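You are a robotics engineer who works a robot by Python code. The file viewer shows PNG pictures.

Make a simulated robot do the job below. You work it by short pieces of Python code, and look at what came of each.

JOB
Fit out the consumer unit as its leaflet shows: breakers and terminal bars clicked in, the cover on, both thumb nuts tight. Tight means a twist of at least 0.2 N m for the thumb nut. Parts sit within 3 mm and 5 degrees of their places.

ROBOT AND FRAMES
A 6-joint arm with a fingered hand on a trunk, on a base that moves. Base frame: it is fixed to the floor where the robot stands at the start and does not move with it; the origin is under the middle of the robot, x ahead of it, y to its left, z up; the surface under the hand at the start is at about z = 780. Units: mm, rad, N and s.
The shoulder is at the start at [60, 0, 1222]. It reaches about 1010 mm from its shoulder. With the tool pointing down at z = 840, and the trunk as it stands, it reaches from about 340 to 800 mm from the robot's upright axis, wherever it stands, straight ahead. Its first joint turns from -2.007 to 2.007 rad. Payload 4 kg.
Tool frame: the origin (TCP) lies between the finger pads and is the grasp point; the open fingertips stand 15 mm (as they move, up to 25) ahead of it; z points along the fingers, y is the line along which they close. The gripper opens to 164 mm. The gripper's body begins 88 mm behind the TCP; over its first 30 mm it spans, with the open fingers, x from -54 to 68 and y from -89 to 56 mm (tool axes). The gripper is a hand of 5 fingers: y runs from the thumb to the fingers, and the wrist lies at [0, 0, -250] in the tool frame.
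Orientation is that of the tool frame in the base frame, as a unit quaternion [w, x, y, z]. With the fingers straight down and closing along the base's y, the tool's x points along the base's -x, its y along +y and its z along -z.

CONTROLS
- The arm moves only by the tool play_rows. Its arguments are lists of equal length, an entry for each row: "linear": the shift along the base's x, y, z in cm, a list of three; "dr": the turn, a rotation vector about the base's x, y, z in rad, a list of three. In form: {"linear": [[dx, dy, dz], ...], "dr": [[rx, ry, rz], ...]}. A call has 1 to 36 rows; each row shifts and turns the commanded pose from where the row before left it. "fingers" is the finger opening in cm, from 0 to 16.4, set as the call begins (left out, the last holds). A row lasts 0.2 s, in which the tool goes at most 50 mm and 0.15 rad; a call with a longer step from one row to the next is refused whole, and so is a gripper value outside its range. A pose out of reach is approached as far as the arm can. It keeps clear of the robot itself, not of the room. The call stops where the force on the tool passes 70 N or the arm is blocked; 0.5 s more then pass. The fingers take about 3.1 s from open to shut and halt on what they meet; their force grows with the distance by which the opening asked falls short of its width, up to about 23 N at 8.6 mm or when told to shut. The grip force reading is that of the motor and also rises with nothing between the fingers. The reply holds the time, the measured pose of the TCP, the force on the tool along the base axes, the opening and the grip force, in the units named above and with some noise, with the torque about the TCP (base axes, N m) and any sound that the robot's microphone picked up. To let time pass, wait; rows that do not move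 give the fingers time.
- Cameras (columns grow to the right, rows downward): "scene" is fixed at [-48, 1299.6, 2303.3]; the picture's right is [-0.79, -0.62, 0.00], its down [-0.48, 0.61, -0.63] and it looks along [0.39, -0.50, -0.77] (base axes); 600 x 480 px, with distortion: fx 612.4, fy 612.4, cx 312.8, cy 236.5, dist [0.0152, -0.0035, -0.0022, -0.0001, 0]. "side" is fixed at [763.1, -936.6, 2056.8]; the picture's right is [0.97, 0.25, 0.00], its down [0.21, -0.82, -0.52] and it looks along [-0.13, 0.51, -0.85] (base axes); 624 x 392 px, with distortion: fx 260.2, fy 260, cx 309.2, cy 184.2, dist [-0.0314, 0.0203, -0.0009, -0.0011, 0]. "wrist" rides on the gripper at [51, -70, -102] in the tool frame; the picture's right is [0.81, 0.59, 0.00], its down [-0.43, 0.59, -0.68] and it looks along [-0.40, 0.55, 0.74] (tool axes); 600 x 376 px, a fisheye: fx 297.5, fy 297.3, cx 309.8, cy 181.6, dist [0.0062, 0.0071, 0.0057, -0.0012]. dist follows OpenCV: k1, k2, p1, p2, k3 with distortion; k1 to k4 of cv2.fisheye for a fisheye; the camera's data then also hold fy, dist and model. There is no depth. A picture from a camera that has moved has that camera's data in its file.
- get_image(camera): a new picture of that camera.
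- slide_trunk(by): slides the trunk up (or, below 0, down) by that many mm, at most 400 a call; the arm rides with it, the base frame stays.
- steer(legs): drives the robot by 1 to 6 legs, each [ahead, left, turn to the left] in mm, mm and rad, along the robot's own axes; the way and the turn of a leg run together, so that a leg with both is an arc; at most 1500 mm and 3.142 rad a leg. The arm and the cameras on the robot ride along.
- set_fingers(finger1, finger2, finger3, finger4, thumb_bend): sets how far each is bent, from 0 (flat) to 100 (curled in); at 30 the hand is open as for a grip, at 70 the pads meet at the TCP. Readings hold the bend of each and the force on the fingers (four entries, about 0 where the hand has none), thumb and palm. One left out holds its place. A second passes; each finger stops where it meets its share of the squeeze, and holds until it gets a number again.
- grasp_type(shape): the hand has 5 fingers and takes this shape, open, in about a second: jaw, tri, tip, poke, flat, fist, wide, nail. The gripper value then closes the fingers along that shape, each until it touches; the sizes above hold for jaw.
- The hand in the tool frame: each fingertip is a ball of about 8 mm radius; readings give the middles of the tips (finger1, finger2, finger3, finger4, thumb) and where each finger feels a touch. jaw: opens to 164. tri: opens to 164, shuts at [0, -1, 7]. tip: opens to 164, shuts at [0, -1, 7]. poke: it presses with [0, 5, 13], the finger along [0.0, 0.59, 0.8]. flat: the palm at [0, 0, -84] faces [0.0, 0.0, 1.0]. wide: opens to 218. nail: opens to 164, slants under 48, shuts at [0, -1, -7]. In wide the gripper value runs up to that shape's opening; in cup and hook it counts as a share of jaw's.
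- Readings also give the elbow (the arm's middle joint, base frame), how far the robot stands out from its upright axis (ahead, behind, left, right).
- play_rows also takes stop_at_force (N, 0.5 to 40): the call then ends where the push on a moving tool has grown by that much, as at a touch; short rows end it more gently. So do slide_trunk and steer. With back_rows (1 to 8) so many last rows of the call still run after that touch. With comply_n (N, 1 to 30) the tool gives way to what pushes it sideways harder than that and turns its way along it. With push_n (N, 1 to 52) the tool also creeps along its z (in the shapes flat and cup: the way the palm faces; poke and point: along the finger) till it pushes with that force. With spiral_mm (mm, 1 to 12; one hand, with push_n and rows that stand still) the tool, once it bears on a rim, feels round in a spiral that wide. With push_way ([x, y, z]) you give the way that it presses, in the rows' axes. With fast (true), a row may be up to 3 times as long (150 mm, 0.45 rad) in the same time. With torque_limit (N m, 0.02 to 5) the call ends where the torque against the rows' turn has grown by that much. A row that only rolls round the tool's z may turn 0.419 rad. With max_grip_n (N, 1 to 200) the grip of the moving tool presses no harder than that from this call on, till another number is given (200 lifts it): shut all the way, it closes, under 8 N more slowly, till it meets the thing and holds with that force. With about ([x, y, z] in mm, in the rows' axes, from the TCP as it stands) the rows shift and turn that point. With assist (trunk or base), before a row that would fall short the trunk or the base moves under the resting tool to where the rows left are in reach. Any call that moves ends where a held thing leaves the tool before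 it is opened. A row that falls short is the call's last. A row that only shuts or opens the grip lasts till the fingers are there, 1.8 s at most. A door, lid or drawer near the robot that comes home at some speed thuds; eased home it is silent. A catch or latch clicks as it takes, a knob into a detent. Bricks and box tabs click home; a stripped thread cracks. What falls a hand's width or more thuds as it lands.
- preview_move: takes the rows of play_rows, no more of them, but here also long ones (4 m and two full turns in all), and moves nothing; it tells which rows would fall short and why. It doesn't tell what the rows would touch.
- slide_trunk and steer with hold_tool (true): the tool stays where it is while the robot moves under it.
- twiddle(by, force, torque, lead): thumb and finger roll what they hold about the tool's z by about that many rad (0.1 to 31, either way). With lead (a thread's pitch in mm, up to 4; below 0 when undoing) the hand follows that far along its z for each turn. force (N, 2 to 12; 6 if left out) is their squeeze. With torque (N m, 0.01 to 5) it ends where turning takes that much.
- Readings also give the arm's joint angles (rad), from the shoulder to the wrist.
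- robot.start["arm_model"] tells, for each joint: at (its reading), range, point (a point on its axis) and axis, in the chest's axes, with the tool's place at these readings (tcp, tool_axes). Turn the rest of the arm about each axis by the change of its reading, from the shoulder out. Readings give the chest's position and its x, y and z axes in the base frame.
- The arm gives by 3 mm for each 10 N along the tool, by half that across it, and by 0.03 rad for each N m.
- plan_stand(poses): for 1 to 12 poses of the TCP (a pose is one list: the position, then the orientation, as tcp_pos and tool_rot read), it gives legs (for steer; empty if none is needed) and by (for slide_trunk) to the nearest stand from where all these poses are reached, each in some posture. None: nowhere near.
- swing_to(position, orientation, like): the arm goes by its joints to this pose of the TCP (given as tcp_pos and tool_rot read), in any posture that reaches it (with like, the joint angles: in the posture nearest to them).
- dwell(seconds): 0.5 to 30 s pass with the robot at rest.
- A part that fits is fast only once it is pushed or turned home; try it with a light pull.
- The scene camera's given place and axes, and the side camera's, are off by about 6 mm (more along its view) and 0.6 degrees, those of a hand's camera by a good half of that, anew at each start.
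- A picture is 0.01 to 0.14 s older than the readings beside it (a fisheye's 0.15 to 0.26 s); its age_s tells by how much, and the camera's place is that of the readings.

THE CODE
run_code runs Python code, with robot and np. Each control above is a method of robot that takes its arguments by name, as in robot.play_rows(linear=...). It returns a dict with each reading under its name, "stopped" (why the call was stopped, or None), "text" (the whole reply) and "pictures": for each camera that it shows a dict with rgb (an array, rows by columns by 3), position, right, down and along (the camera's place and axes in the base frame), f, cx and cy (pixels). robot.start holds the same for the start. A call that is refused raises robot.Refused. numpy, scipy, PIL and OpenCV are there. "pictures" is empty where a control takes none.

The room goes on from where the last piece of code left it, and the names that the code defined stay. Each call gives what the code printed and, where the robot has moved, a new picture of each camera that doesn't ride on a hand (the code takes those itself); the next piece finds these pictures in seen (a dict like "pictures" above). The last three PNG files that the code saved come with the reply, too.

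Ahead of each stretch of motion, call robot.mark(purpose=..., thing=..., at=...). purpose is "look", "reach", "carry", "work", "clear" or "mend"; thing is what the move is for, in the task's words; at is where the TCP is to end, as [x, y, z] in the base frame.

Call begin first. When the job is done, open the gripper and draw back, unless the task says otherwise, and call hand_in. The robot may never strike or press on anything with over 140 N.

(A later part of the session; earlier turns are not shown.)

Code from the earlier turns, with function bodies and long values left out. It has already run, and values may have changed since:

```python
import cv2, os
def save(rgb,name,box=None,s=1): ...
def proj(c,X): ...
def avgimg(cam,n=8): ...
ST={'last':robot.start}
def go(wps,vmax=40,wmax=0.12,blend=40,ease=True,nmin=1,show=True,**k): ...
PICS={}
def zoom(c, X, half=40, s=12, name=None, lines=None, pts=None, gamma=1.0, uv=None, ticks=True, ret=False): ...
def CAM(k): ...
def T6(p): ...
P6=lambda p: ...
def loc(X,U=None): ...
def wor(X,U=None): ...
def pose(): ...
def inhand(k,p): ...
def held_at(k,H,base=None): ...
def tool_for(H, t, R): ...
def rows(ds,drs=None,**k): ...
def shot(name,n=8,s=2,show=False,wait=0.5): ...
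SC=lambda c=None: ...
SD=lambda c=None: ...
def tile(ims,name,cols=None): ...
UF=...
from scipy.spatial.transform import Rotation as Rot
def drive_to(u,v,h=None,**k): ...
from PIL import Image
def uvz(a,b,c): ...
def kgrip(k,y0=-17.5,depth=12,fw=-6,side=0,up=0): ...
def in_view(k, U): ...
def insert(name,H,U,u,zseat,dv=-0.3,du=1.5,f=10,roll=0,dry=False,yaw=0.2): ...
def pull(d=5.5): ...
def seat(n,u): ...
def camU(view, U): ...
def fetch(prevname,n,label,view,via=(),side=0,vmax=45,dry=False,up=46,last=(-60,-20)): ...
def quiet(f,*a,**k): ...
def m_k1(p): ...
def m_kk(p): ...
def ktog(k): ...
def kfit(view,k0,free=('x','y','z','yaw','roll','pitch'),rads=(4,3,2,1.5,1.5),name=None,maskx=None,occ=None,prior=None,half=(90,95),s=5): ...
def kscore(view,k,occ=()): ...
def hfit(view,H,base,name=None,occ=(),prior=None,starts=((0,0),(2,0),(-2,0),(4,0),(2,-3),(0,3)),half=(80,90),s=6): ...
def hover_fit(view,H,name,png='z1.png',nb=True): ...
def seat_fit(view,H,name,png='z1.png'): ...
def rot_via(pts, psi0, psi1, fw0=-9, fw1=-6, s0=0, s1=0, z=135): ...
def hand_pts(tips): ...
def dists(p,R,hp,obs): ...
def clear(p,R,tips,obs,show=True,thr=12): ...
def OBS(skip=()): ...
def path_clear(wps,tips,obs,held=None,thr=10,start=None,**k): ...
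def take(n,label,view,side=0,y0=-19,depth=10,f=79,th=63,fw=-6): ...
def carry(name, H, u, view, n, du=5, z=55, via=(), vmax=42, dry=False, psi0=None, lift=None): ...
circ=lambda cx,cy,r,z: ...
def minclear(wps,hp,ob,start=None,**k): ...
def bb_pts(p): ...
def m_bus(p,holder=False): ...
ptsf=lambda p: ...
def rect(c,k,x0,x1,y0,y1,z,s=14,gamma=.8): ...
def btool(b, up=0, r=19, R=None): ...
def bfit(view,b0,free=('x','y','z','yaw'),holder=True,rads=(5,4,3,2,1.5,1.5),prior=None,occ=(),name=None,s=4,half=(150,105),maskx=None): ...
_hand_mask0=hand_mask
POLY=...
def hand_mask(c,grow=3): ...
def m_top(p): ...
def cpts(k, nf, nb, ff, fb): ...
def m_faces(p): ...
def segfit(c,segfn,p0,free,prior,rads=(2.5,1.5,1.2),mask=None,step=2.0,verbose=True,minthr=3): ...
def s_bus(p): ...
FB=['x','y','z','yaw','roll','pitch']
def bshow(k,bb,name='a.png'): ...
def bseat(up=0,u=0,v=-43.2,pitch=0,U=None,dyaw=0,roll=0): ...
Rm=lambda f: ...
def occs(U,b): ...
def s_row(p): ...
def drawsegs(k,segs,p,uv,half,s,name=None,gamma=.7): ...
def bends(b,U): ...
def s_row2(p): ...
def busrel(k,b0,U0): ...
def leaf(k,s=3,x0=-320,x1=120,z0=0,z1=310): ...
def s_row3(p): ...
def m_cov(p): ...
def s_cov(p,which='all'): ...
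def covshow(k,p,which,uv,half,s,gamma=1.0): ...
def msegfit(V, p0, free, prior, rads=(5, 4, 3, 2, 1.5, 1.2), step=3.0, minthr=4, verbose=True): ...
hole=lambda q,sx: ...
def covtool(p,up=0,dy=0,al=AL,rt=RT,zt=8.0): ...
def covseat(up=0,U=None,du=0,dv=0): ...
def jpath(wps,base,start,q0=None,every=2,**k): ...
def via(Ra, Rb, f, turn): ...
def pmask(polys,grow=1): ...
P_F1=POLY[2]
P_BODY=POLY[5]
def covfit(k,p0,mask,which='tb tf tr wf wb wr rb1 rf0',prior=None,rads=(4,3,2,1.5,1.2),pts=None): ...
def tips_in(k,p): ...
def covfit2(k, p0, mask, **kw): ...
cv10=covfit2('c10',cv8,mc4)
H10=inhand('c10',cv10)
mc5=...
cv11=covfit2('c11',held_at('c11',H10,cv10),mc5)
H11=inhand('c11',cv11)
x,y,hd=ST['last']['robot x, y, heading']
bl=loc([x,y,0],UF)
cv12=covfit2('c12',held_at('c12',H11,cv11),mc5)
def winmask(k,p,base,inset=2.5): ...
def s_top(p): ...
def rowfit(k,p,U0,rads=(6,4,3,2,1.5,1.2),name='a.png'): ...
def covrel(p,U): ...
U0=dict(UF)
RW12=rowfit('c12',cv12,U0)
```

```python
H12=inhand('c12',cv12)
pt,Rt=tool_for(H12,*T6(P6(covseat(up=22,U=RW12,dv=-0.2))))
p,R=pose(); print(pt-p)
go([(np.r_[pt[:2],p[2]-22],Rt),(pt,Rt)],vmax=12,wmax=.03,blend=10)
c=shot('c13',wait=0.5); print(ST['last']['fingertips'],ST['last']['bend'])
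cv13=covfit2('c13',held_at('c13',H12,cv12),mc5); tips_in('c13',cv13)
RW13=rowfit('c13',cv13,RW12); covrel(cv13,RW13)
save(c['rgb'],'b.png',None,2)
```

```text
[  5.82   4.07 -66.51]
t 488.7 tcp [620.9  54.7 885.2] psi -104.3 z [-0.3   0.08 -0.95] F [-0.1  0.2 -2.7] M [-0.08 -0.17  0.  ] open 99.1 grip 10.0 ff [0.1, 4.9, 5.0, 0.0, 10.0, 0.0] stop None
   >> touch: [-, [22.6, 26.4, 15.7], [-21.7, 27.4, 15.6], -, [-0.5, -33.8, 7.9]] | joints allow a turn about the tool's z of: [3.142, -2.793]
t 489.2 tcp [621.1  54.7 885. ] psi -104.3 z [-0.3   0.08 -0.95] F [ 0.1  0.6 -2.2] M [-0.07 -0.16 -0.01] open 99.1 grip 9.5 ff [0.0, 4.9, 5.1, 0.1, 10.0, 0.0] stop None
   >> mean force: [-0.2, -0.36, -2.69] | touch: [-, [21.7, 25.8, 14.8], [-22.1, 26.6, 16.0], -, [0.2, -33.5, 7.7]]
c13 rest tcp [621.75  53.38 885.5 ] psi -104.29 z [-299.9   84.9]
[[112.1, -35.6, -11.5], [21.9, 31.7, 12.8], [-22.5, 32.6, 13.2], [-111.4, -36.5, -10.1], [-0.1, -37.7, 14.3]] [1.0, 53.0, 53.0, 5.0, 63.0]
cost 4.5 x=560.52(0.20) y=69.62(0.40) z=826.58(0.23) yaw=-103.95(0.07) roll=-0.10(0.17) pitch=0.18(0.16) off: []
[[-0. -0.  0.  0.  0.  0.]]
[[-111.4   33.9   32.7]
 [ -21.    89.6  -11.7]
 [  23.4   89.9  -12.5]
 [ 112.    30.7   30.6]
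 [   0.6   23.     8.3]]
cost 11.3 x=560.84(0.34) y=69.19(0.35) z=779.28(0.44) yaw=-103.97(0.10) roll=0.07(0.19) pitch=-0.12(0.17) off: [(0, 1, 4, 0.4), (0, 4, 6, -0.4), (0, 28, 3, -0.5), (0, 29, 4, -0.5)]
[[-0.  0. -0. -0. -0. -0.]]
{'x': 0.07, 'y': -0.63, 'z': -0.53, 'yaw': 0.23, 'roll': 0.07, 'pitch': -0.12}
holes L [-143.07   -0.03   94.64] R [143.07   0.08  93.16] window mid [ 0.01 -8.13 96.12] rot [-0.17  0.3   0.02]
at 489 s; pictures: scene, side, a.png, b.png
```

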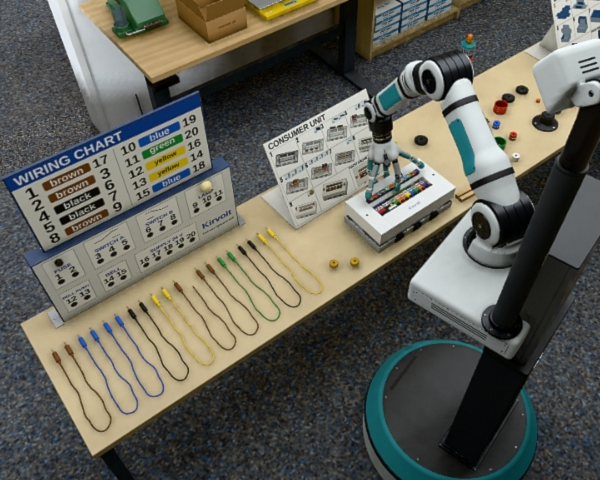

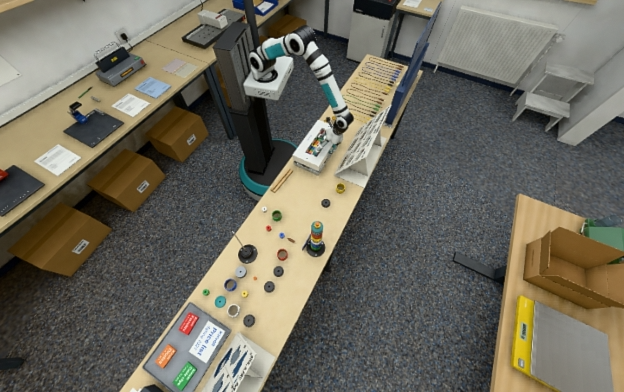

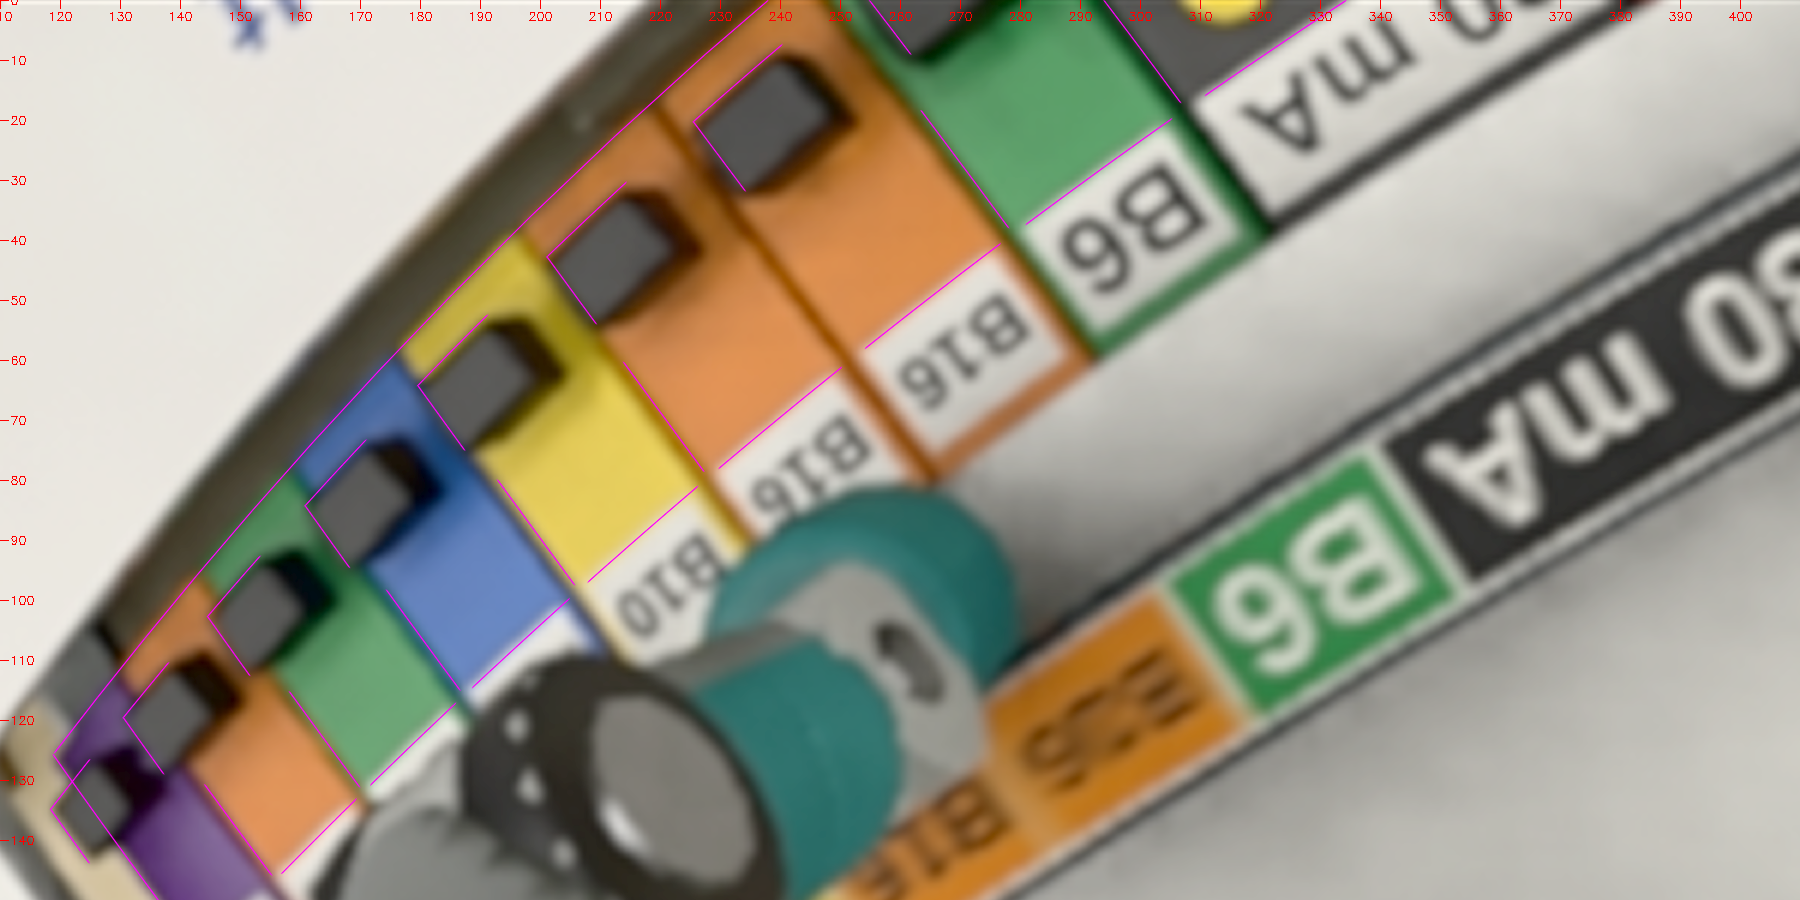

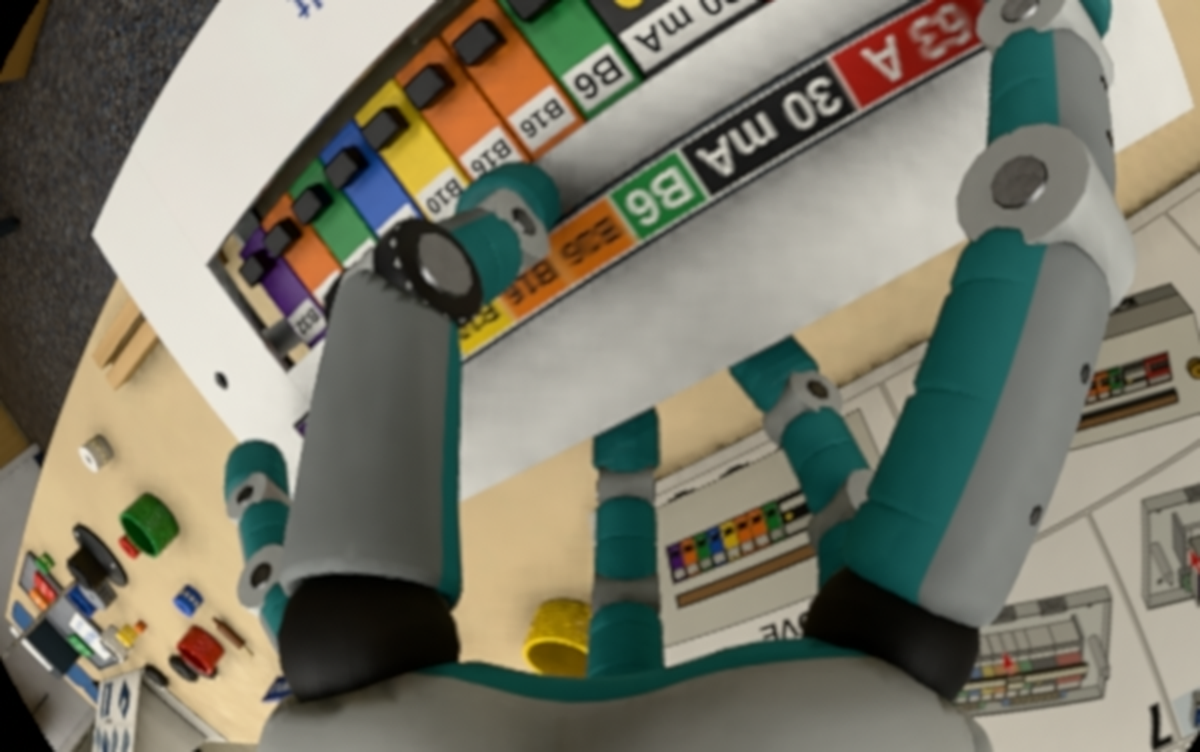

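```python
rows([uvz(0,0.3,-2)]+[[0,0,-2.2]]*10,stop_at_force=2.0)
c=shot('c14',wait=0.5); print(ST['last']['fingertips'],ST['last']['bend'])
cv14=covfit2('c14',held_at('c14',inhand('c13',cv13),cv13),mc5); tips_in('c14',cv14)
RW14=rowfit('c14',cv14,RW13); covrel(cv14,RW14)
save(c['rgb'],'b.png',None,2)
```

```text
t 491.9 tcp [623.2  53.9 865.7] psi -104.3 z [-0.3   0.08 -0.95] F [-0.4  0.2 -2.2] M [-0.03 -0.13  0.02] open 99.1 grip 10.2 ff [0.0, 4.8, 5.1, 0.1, 10.1, 0.0] stop stopped in row 11: the force on the tool changed by as much as was asked; the commanded pose now lies on the row's line, as far along as the tool got
   >> touch: [-, [21.8, 25.3, 15.9], [-20.8, 27.2, 14.6], -, [0.4, -34.8, 8.1]] | joints allow a turn about the tool's z of: [3.142, -2.793] | stopped in row 11: the force on the tool changed by as much as was asked; the commanded pose now lies on the row's line, as far along as the tool got
t 492.4 tcp [623.2  53.9 865.8] psi -104.3 z [-0.3   0.08 -0.95] F [-0.4  0.3 -3.2] M [-0.04 -0.14  0.03] open 99.1 grip 10.1 ff [0.0, 4.9, 5.1, 0.1, 10.2, 0.0] stop None
   >> mean force: [-0.13, -0.36, -2.88] | touch: [-, [22.4, 26.4, 14.9], [-21.0, 27.5, 15.7], -, [-0.2, -34.1, 8.3]]
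c14 rest tcp [620.96  53.94 865.63] psi -104.38 z [-300.8   84.4]
[[112.1, -35.6, -11.5], [21.9, 31.7, 12.8], [-21.6, 31.8, 13.0], [-111.4, -36.5, -10.1], [-0.1, -37.7, 14.3]] [1.0, 53.0, 53.0, 5.0, 63.0]
cost 8.7 x=559.57(0.22) y=70.32(0.48) z=807.14(0.25) yaw=-104.00(0.08) roll=-0.32(0.17) pitch=0.08(0.18) off: [(0, 4, 37, -0.4)]
[[-0. -0. -0.  0.  0.  0.]]
[[-111.3   33.8   32.5]
 [ -20.8   89.6  -11.7]
 [  22.7   89.3  -12.2]
 [ 112.2   30.6   30.3]
 [   0.7   22.9    8. ]]
cost 8.7 x=559.30(0.34) y=68.73(0.35) z=777.82(0.41) yaw=-104.18(0.10) roll=0.07(0.20) pitch=-0.04(0.17) off: [(0, 3, 6, -0.8), (0, 4, 6, 0.7), (0, 5, 6, 0.8), (0, 6, 6, 0.4), (0, 20, 2, 0.4), (0, 26, 3, 0.6), (0, 30, 3, -0.5)]
[[0. 0. 0. 0. 0. 0.]]
{'x': -1.46, 'y': -1.09, 'z': -1.98, 'yaw': 0.02, 'roll': 0.07, 'pitch': -0.04}
holes L [-144.56    0.02   76.22] R [141.59   0.93  75.6 ] window mid [-1.45 -7.68 78.17] rot [-0.39  0.12  0.18]
at 492 s; pictures: scene, side, a.png, b.png
```

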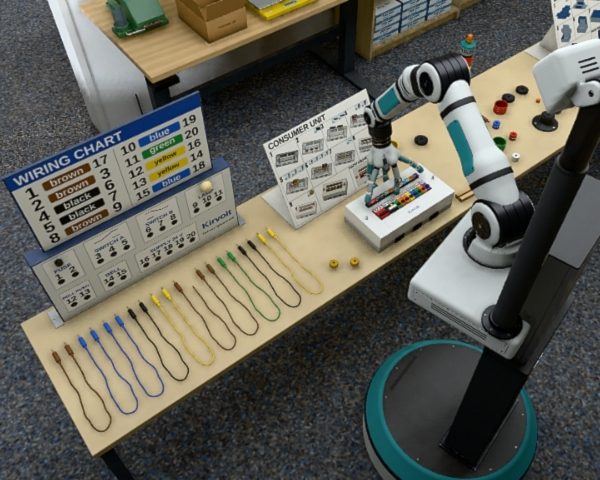

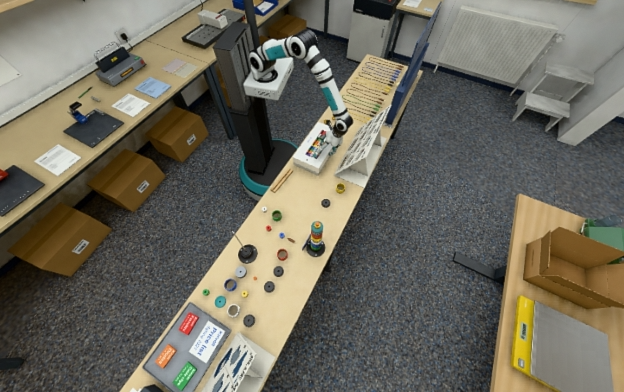

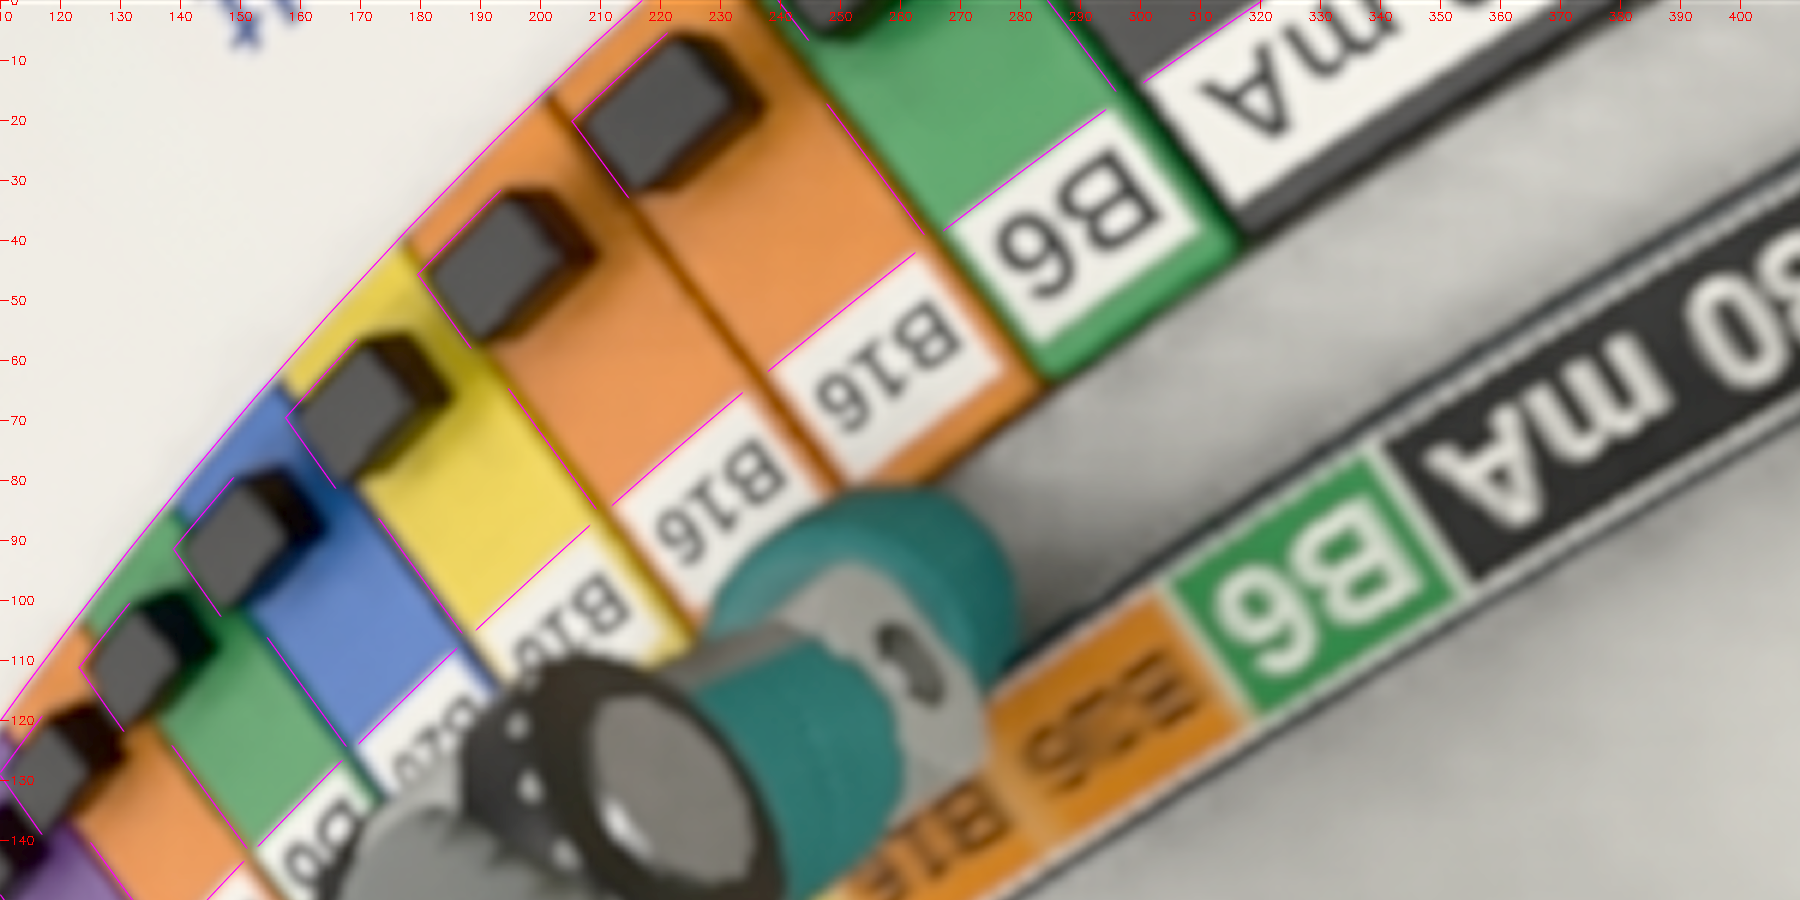

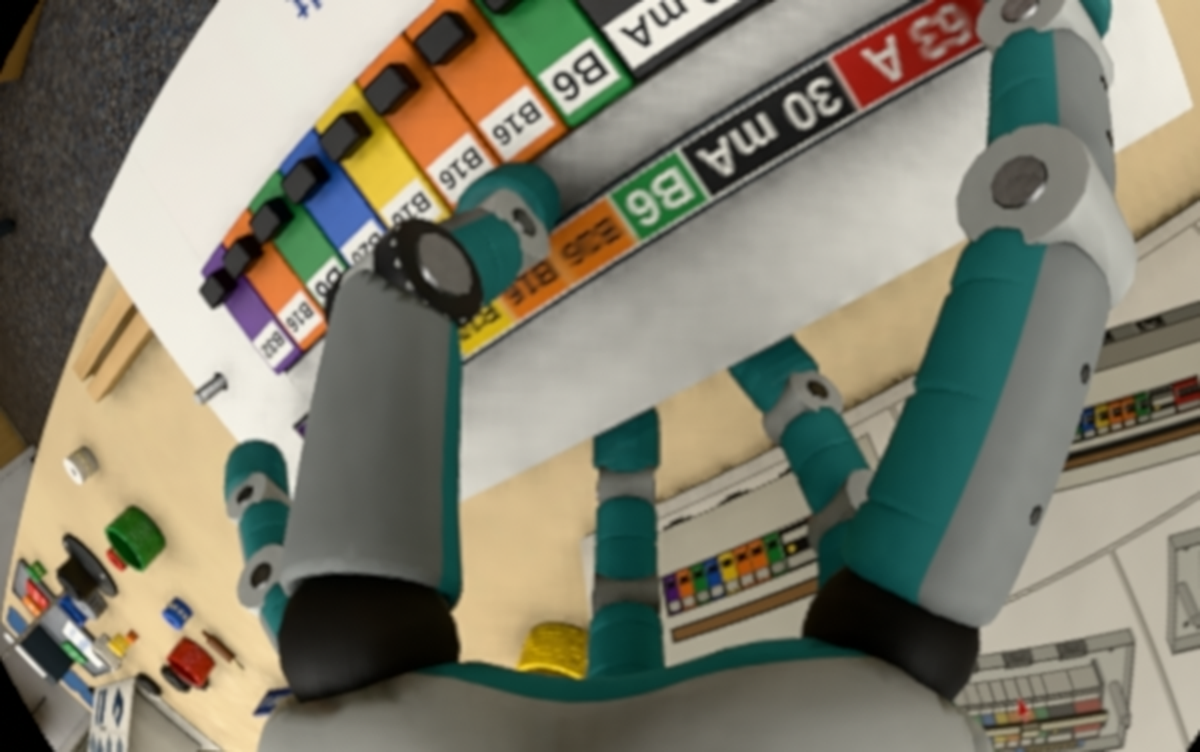

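```python
rows([uvz(0.6,0,-1.3)]+[[0,0,-1.4]]*6,stop_at_force=9.0)
c=shot('c15',wait=0.5); print(ST['last']['fingertips'],ST['last']['bend'])
cv15=covfit('c15',held_at('c15',inhand('c14',cv14),cv14),mc5,which='tb tf tl tr rb1 rf0',rads=(4,3,2,1.5,1.2)); tips_in('c15',cv15)
RW15=rowfit('c15',cv15,RW14); covrel(cv15,RW15)
Image.fromarray(covshow('c15',cv15,'tb tf tl tr wf wb wr rb1 rf0 rf1 rl',(300,188),(300,188),3)).save('a.png')
S2=SC(avgimg('scene',12)); D2=SD(avgimg('side',12)); cU=wor([0,0,40],UF)
tile([zoom(S2,cU,(65,50),8,gamma=1.1),zoom(D2,cU,(35,35),11,gamma=1.1)],'b.png')
```

```text
t 493.8 tcp [622.2  52.1 867.3] psi -104.3 z [-0.3   0.08 -0.95] F [ 0.2  0.3 -1.6] M [ 0.   -0.1  -0.01] open 99.1 grip 9.8 ff [0.1, 5.0, 5.3, 0.1, 10.3, 0.0] stop stopped in row 4: the force on the tool changed by as much as was asked; the commanded pose now lies on the row's line, as far along as the tool got
   >> touch: [-, [22.2, 25.8, 14.6], [-21.9, 25.4, 15.5], -, [-0.1, -34.3, 8.4]] | joints allow a turn about the tool's z of: [3.142, -2.793] | stopped in row 4: the force on the tool changed by as much as was asked; the commanded pose now lies on the row's line, as far along as the tool got
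t 494.3 tcp [622.2  52.1 867.3] psi -104.3 z [-0.3   0.08 -0.95] F [ 0.7 -0.1 -1. ] M [-0.03 -0.11 -0.03] open 99.1 grip 10.1 ff [0.1, 5.0, 5.3, 0.1, 10.3, 0.1] stop None
   >> mean force: [0.54, -0.65, -1.61] | touch: [-, [22.4, 25.7, 15.2], [-20.8, 25.7, 14.8], -, [0.6, -34.3, 8.2]]
c15 rest tcp [622.06  52.73 864.57] psi -104.41 z [-301.1   85.5]
[[112.1, -35.6, -11.5], [22.5, 31.7, 13.3], [-21.6, 31.8, 13.0], [-111.4, -36.5, -10.1], [-0.1, -37.7, 14.3]] [1.0, 54.0, 53.0, 5.0, 63.0]
cost 7.5 x=560.30(0.26) y=69.20(0.55) z=806.42(0.34) yaw=-104.00(0.09) roll=-0.59(0.18) pitch=0.10(0.24) off: [(0, 5, 15, 1.5)]
[[ 0. -0. -0.  0. -0. -0.]]
[[-111.3   33.9   32.4]
 [ -21.4   89.7  -12.1]
 [  22.7   89.5  -12.1]
 [ 112.1   30.5   30.1]
 [   0.6   23.     7.8]]
cost 8.4 x=560.41(0.34) y=68.37(0.35) z=777.17(0.42) yaw=-104.24(0.10) roll=0.06(0.20) pitch=-0.00(0.17) off: [(0, 3, 6, -0.7), (0, 4, 6, 0.8), (0, 5, 6, 0.8), (0, 6, 6, 0.5), (0, 24, 3, -0.4), (0, 26, 3, 0.6)]
[[-0.  0.  0.  0.  0.  0.]]
{'x': -0.36, 'y': -1.45, 'z': -2.63, 'yaw': -0.04, 'roll': 0.06, 'pitch': -0.0}
holes L [-143.77   -0.11   76.1 ] R [142.38   1.1   75.57] window mid [-0.66 -7.64 78.13] rot [-0.65  0.11  0.24]
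at 494 s; pictures: scene, side, a.png, b.png
```

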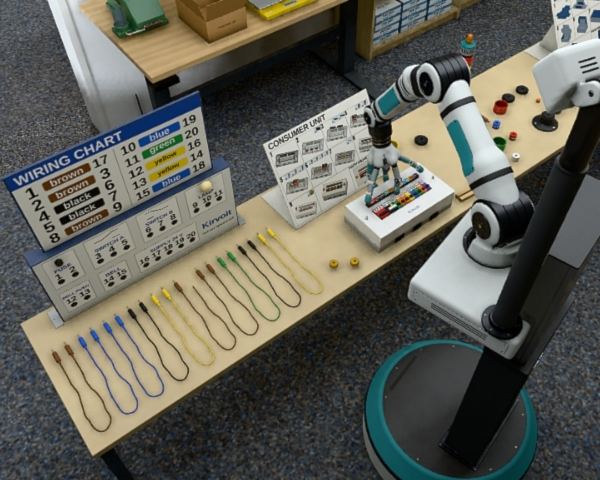

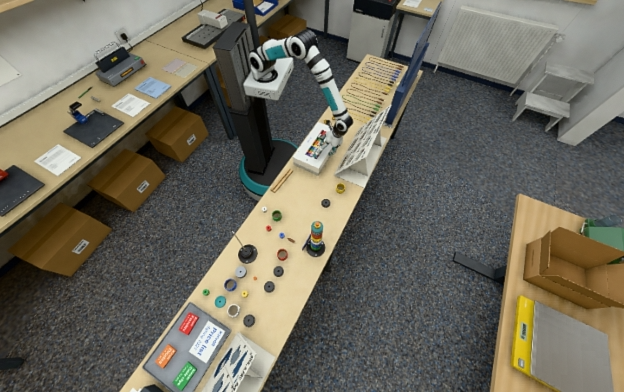

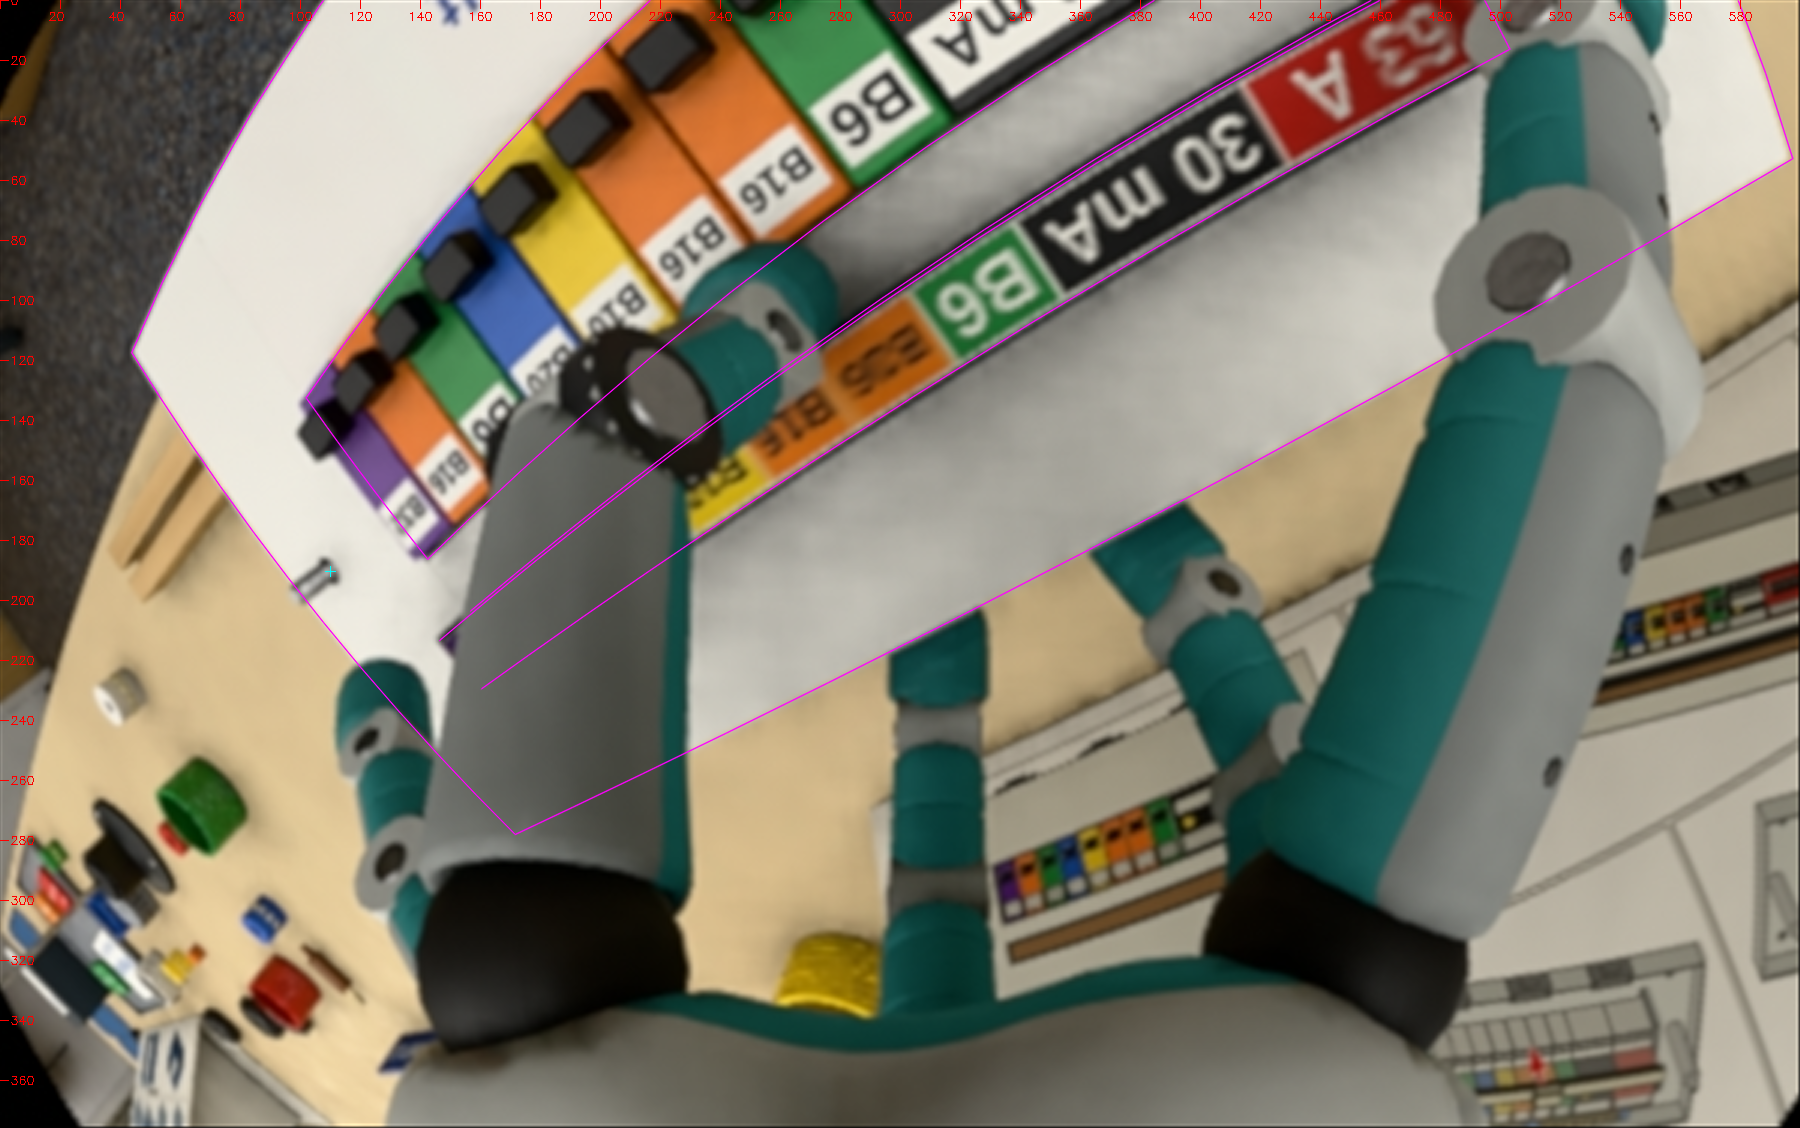

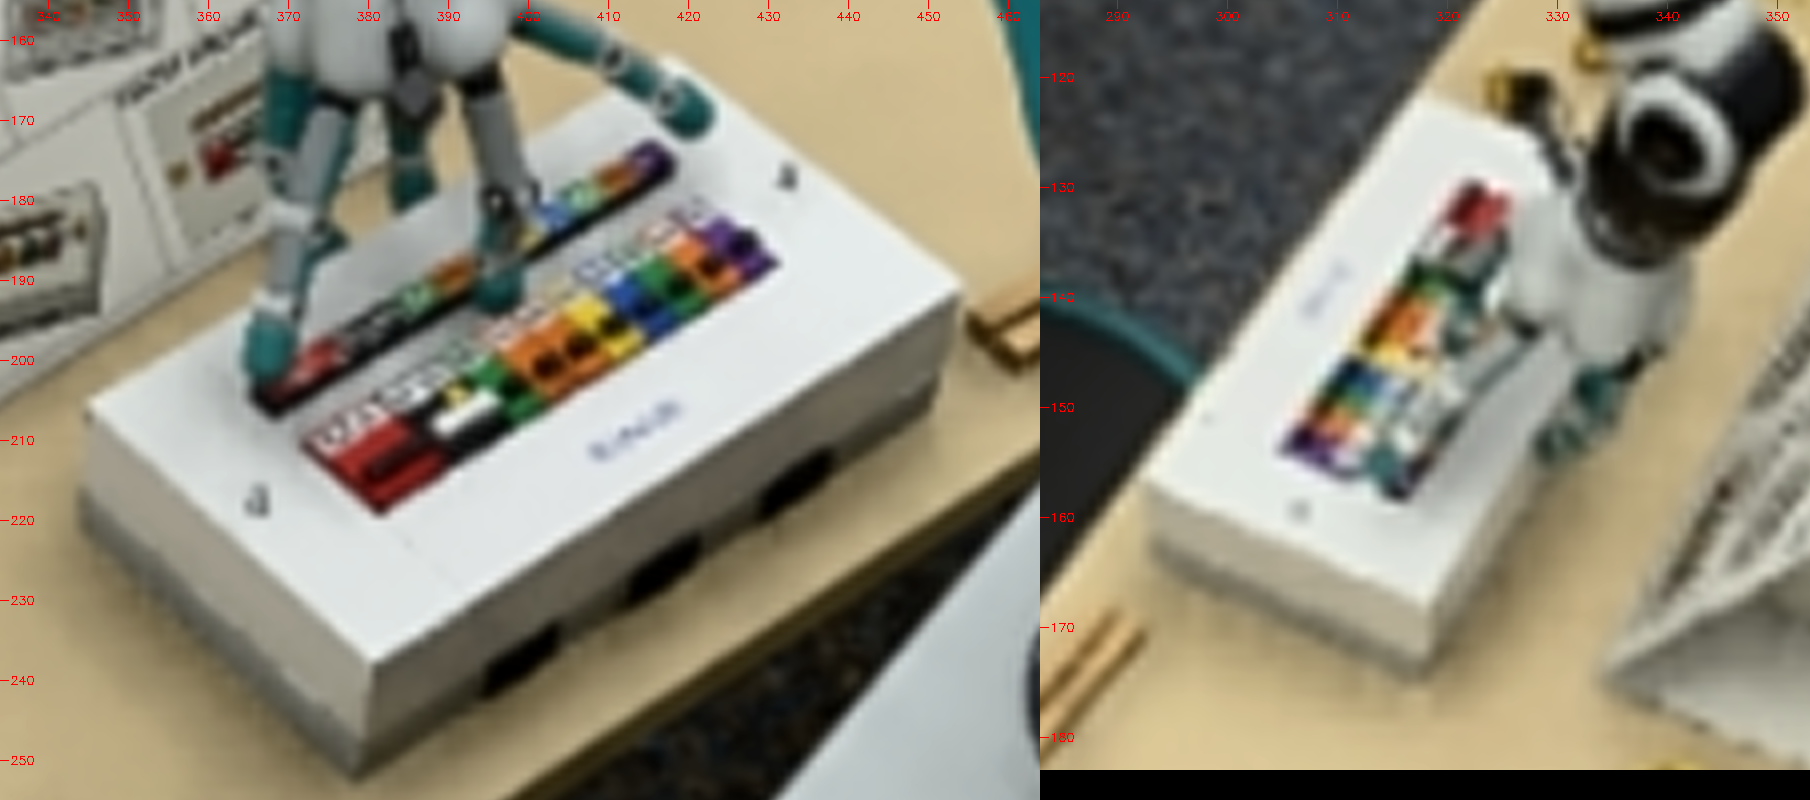

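```python
N0=[np.array([600.8,372.9,780.3]),np.array([555,327.5,780.3])]
ims=[]
for k in['c7','c8','c10']:
    ims.append(zoom(CAM(k),(N0[0]+N0[1])/2+[0,0,9],(35,22),9,gamma=.9))
res=[]
for k in PICS:
    c=CAM(k)
    if c.get('model')!='fisheye': continue
    X=(N0[0]+N0[1])/2; u=proj(c,X); d=np.linalg.norm(X-c['position'])
    if 30<u[0]<570 and 20<u[1]<356 and (X-c['position'])@np.array(c['along'])>0 and d<420 and not _hand_mask0(c,2)[int(u[1]),int(u[0])]: res.append((int(d),k))
print(sorted(res))
for d,k in sorted(res)[:6]: ims.append(zoom(CAM(k),(N0[0]+N0[1])/2+[0,0,9],(45,28),7,gamma=.9))
tile(ims,'a.png',3)
print([(k,PICS[k]['state'].get('shape'),PICS[k]['state'].get('grip_force'),PICS[k]['state'].get('finger forces'),PICS[k]['state'].get('opening')) for k in PICS if 'state' in PICS[k] and PICS[k]['state'].get('grip_force',0)>12][:14])
```

```text
[(120, 'g2n'), (120, 'g2o'), (126, 'g2p'), (136, 'g2m'), (195, 'g2b'), (229, 'g2a'), (365, 'c8'), (366, 'c9'), (367, 'c10'), (367, 'c7')]
[('g1d', 'tip', 23.2, [0.0, 8.4, 9.4, 0.1, 16.1, 0.0], 15.4), ('g1e', 'tip', 16.5, [0.1, 8.0, 8.0, 0.0, 15.7, 0.0], 15.3), ('g1f', 'tip', 16.2, [0.1, 8.9, 7.7, 0.1, 16.7, 0.0], 15.5), ('g1g', 'tip', 22.8, [0.0, 11.6, 11.1, 0.0, 22.5, 0.0], 15.5), ('g1h', 'tip', 22.6, [0.1, 12.2, 12.7, 0.1, 22.3, 0.1], 15.6), ('g1i', 'tip', 23.5, [0.0, 13.0, 12.0, 0.0, 21.9, 0.0], 15.5), ('g1j', 'tip', 15.7, [0.0, 8.9, 8.1, 0.0, 15.3, 0.0], 14.4), ('g1k', 'tip', 16.1, [0.0, 8.5, 8.5, 0.0, 14.9, 0.0], 14.4), ('g1l', 'tip', 16.6, [0.0, 9.0, 8.1, 0.1, 15.0, 0.0], 14.7), ('g1m', 'tip', 16.0, [0.0, 9.3, 8.5, 0.0, 15.6, 0.0], 15.9), ('g1n', 'tip', 16.0, [0.1, 9.8, 7.9, 0.1, 16.4, 0.1], 15.7), ('g1o', 'tip', 23.4, [0.0, 14.0, 14.5, 0.0, 27.1, 0.0], 15.7), ('g2b', 'tip', 23.2, [0.0, 12.9, 10.8, 0.1, 20.6, 0.0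], 16.9), ('g2c', 'tip', 22.7, [0.2, 13.6, 11.0, 0.0, 22.7, 0.0], 16.1)]
at 494 s; pictures: a.png
```

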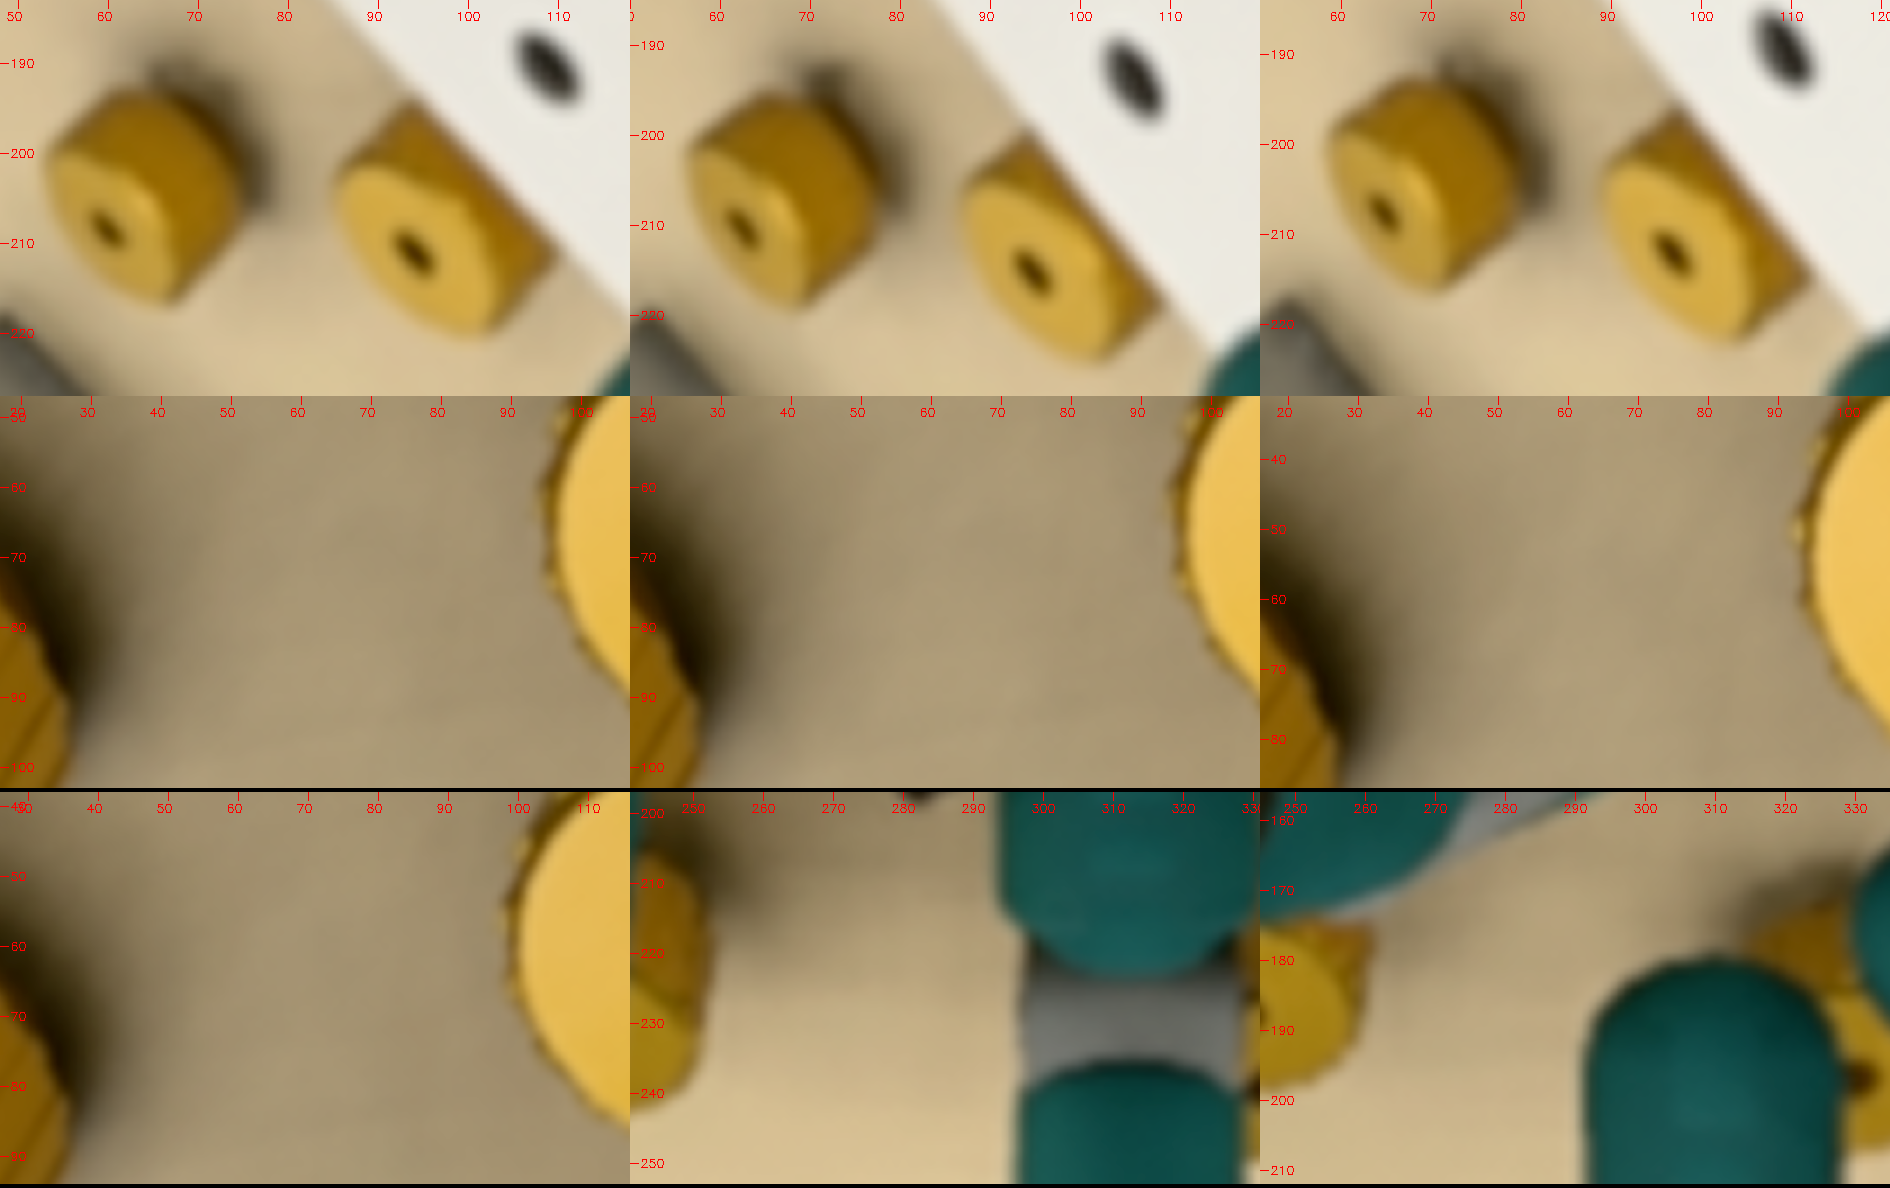

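```python
def circ(r,z,n=24,a0=0,a1=360):
    a=np.radians(np.linspace(a0,a1,n+1)); P_=np.c_[r*np.cos(a),r*np.sin(a),np.full(n+1,z)]; return [[P_[i],P_[i+1]] for i in range(n)]
def nutlines(n): 
    t=np.array([n['x'],n['y'],n['z']]); return [(t+a,t+b) for a,b in circ(n['r'],n['h'])+circ(n['r'],0)+circ(2.3,n['h'],8)]
NUT=[dict(x=N0[0][0],y=N0[0][1],z=780.3,yaw=0,roll=0,pitch=0,r=14,h=18),dict(x=N0[1][0],y=N0[1][1],z=780.3,yaw=0,roll=0,pitch=0,r=14,h=18)]
ims=[zoom(CAM('g2n'),None,(105,80),4.5,uv=(100,80),gamma=.9,lines=nutlines(NUT[0])+nutlines(NUT[1])),zoom(CAM('g2n'),None,(105,80),4.5,uv=(100,80),gamma=.9),
 zoom(CAM('c7'),(N0[0]+N0[1])/2+[0,0,9],(35,22),13,gamma=.9,lines=nutlines(NUT[0])+nutlines(NUT[1])),zoom(S2,(N0[0]+N0[1])/2+[0,0,9],(25,16),18,gamma=.9,lines=nutlines(NUT[0])+nutlines(NUT[1]))]
tile(ims,'a.png',2)
```

```text
at 494 s; pictures: a.png
```

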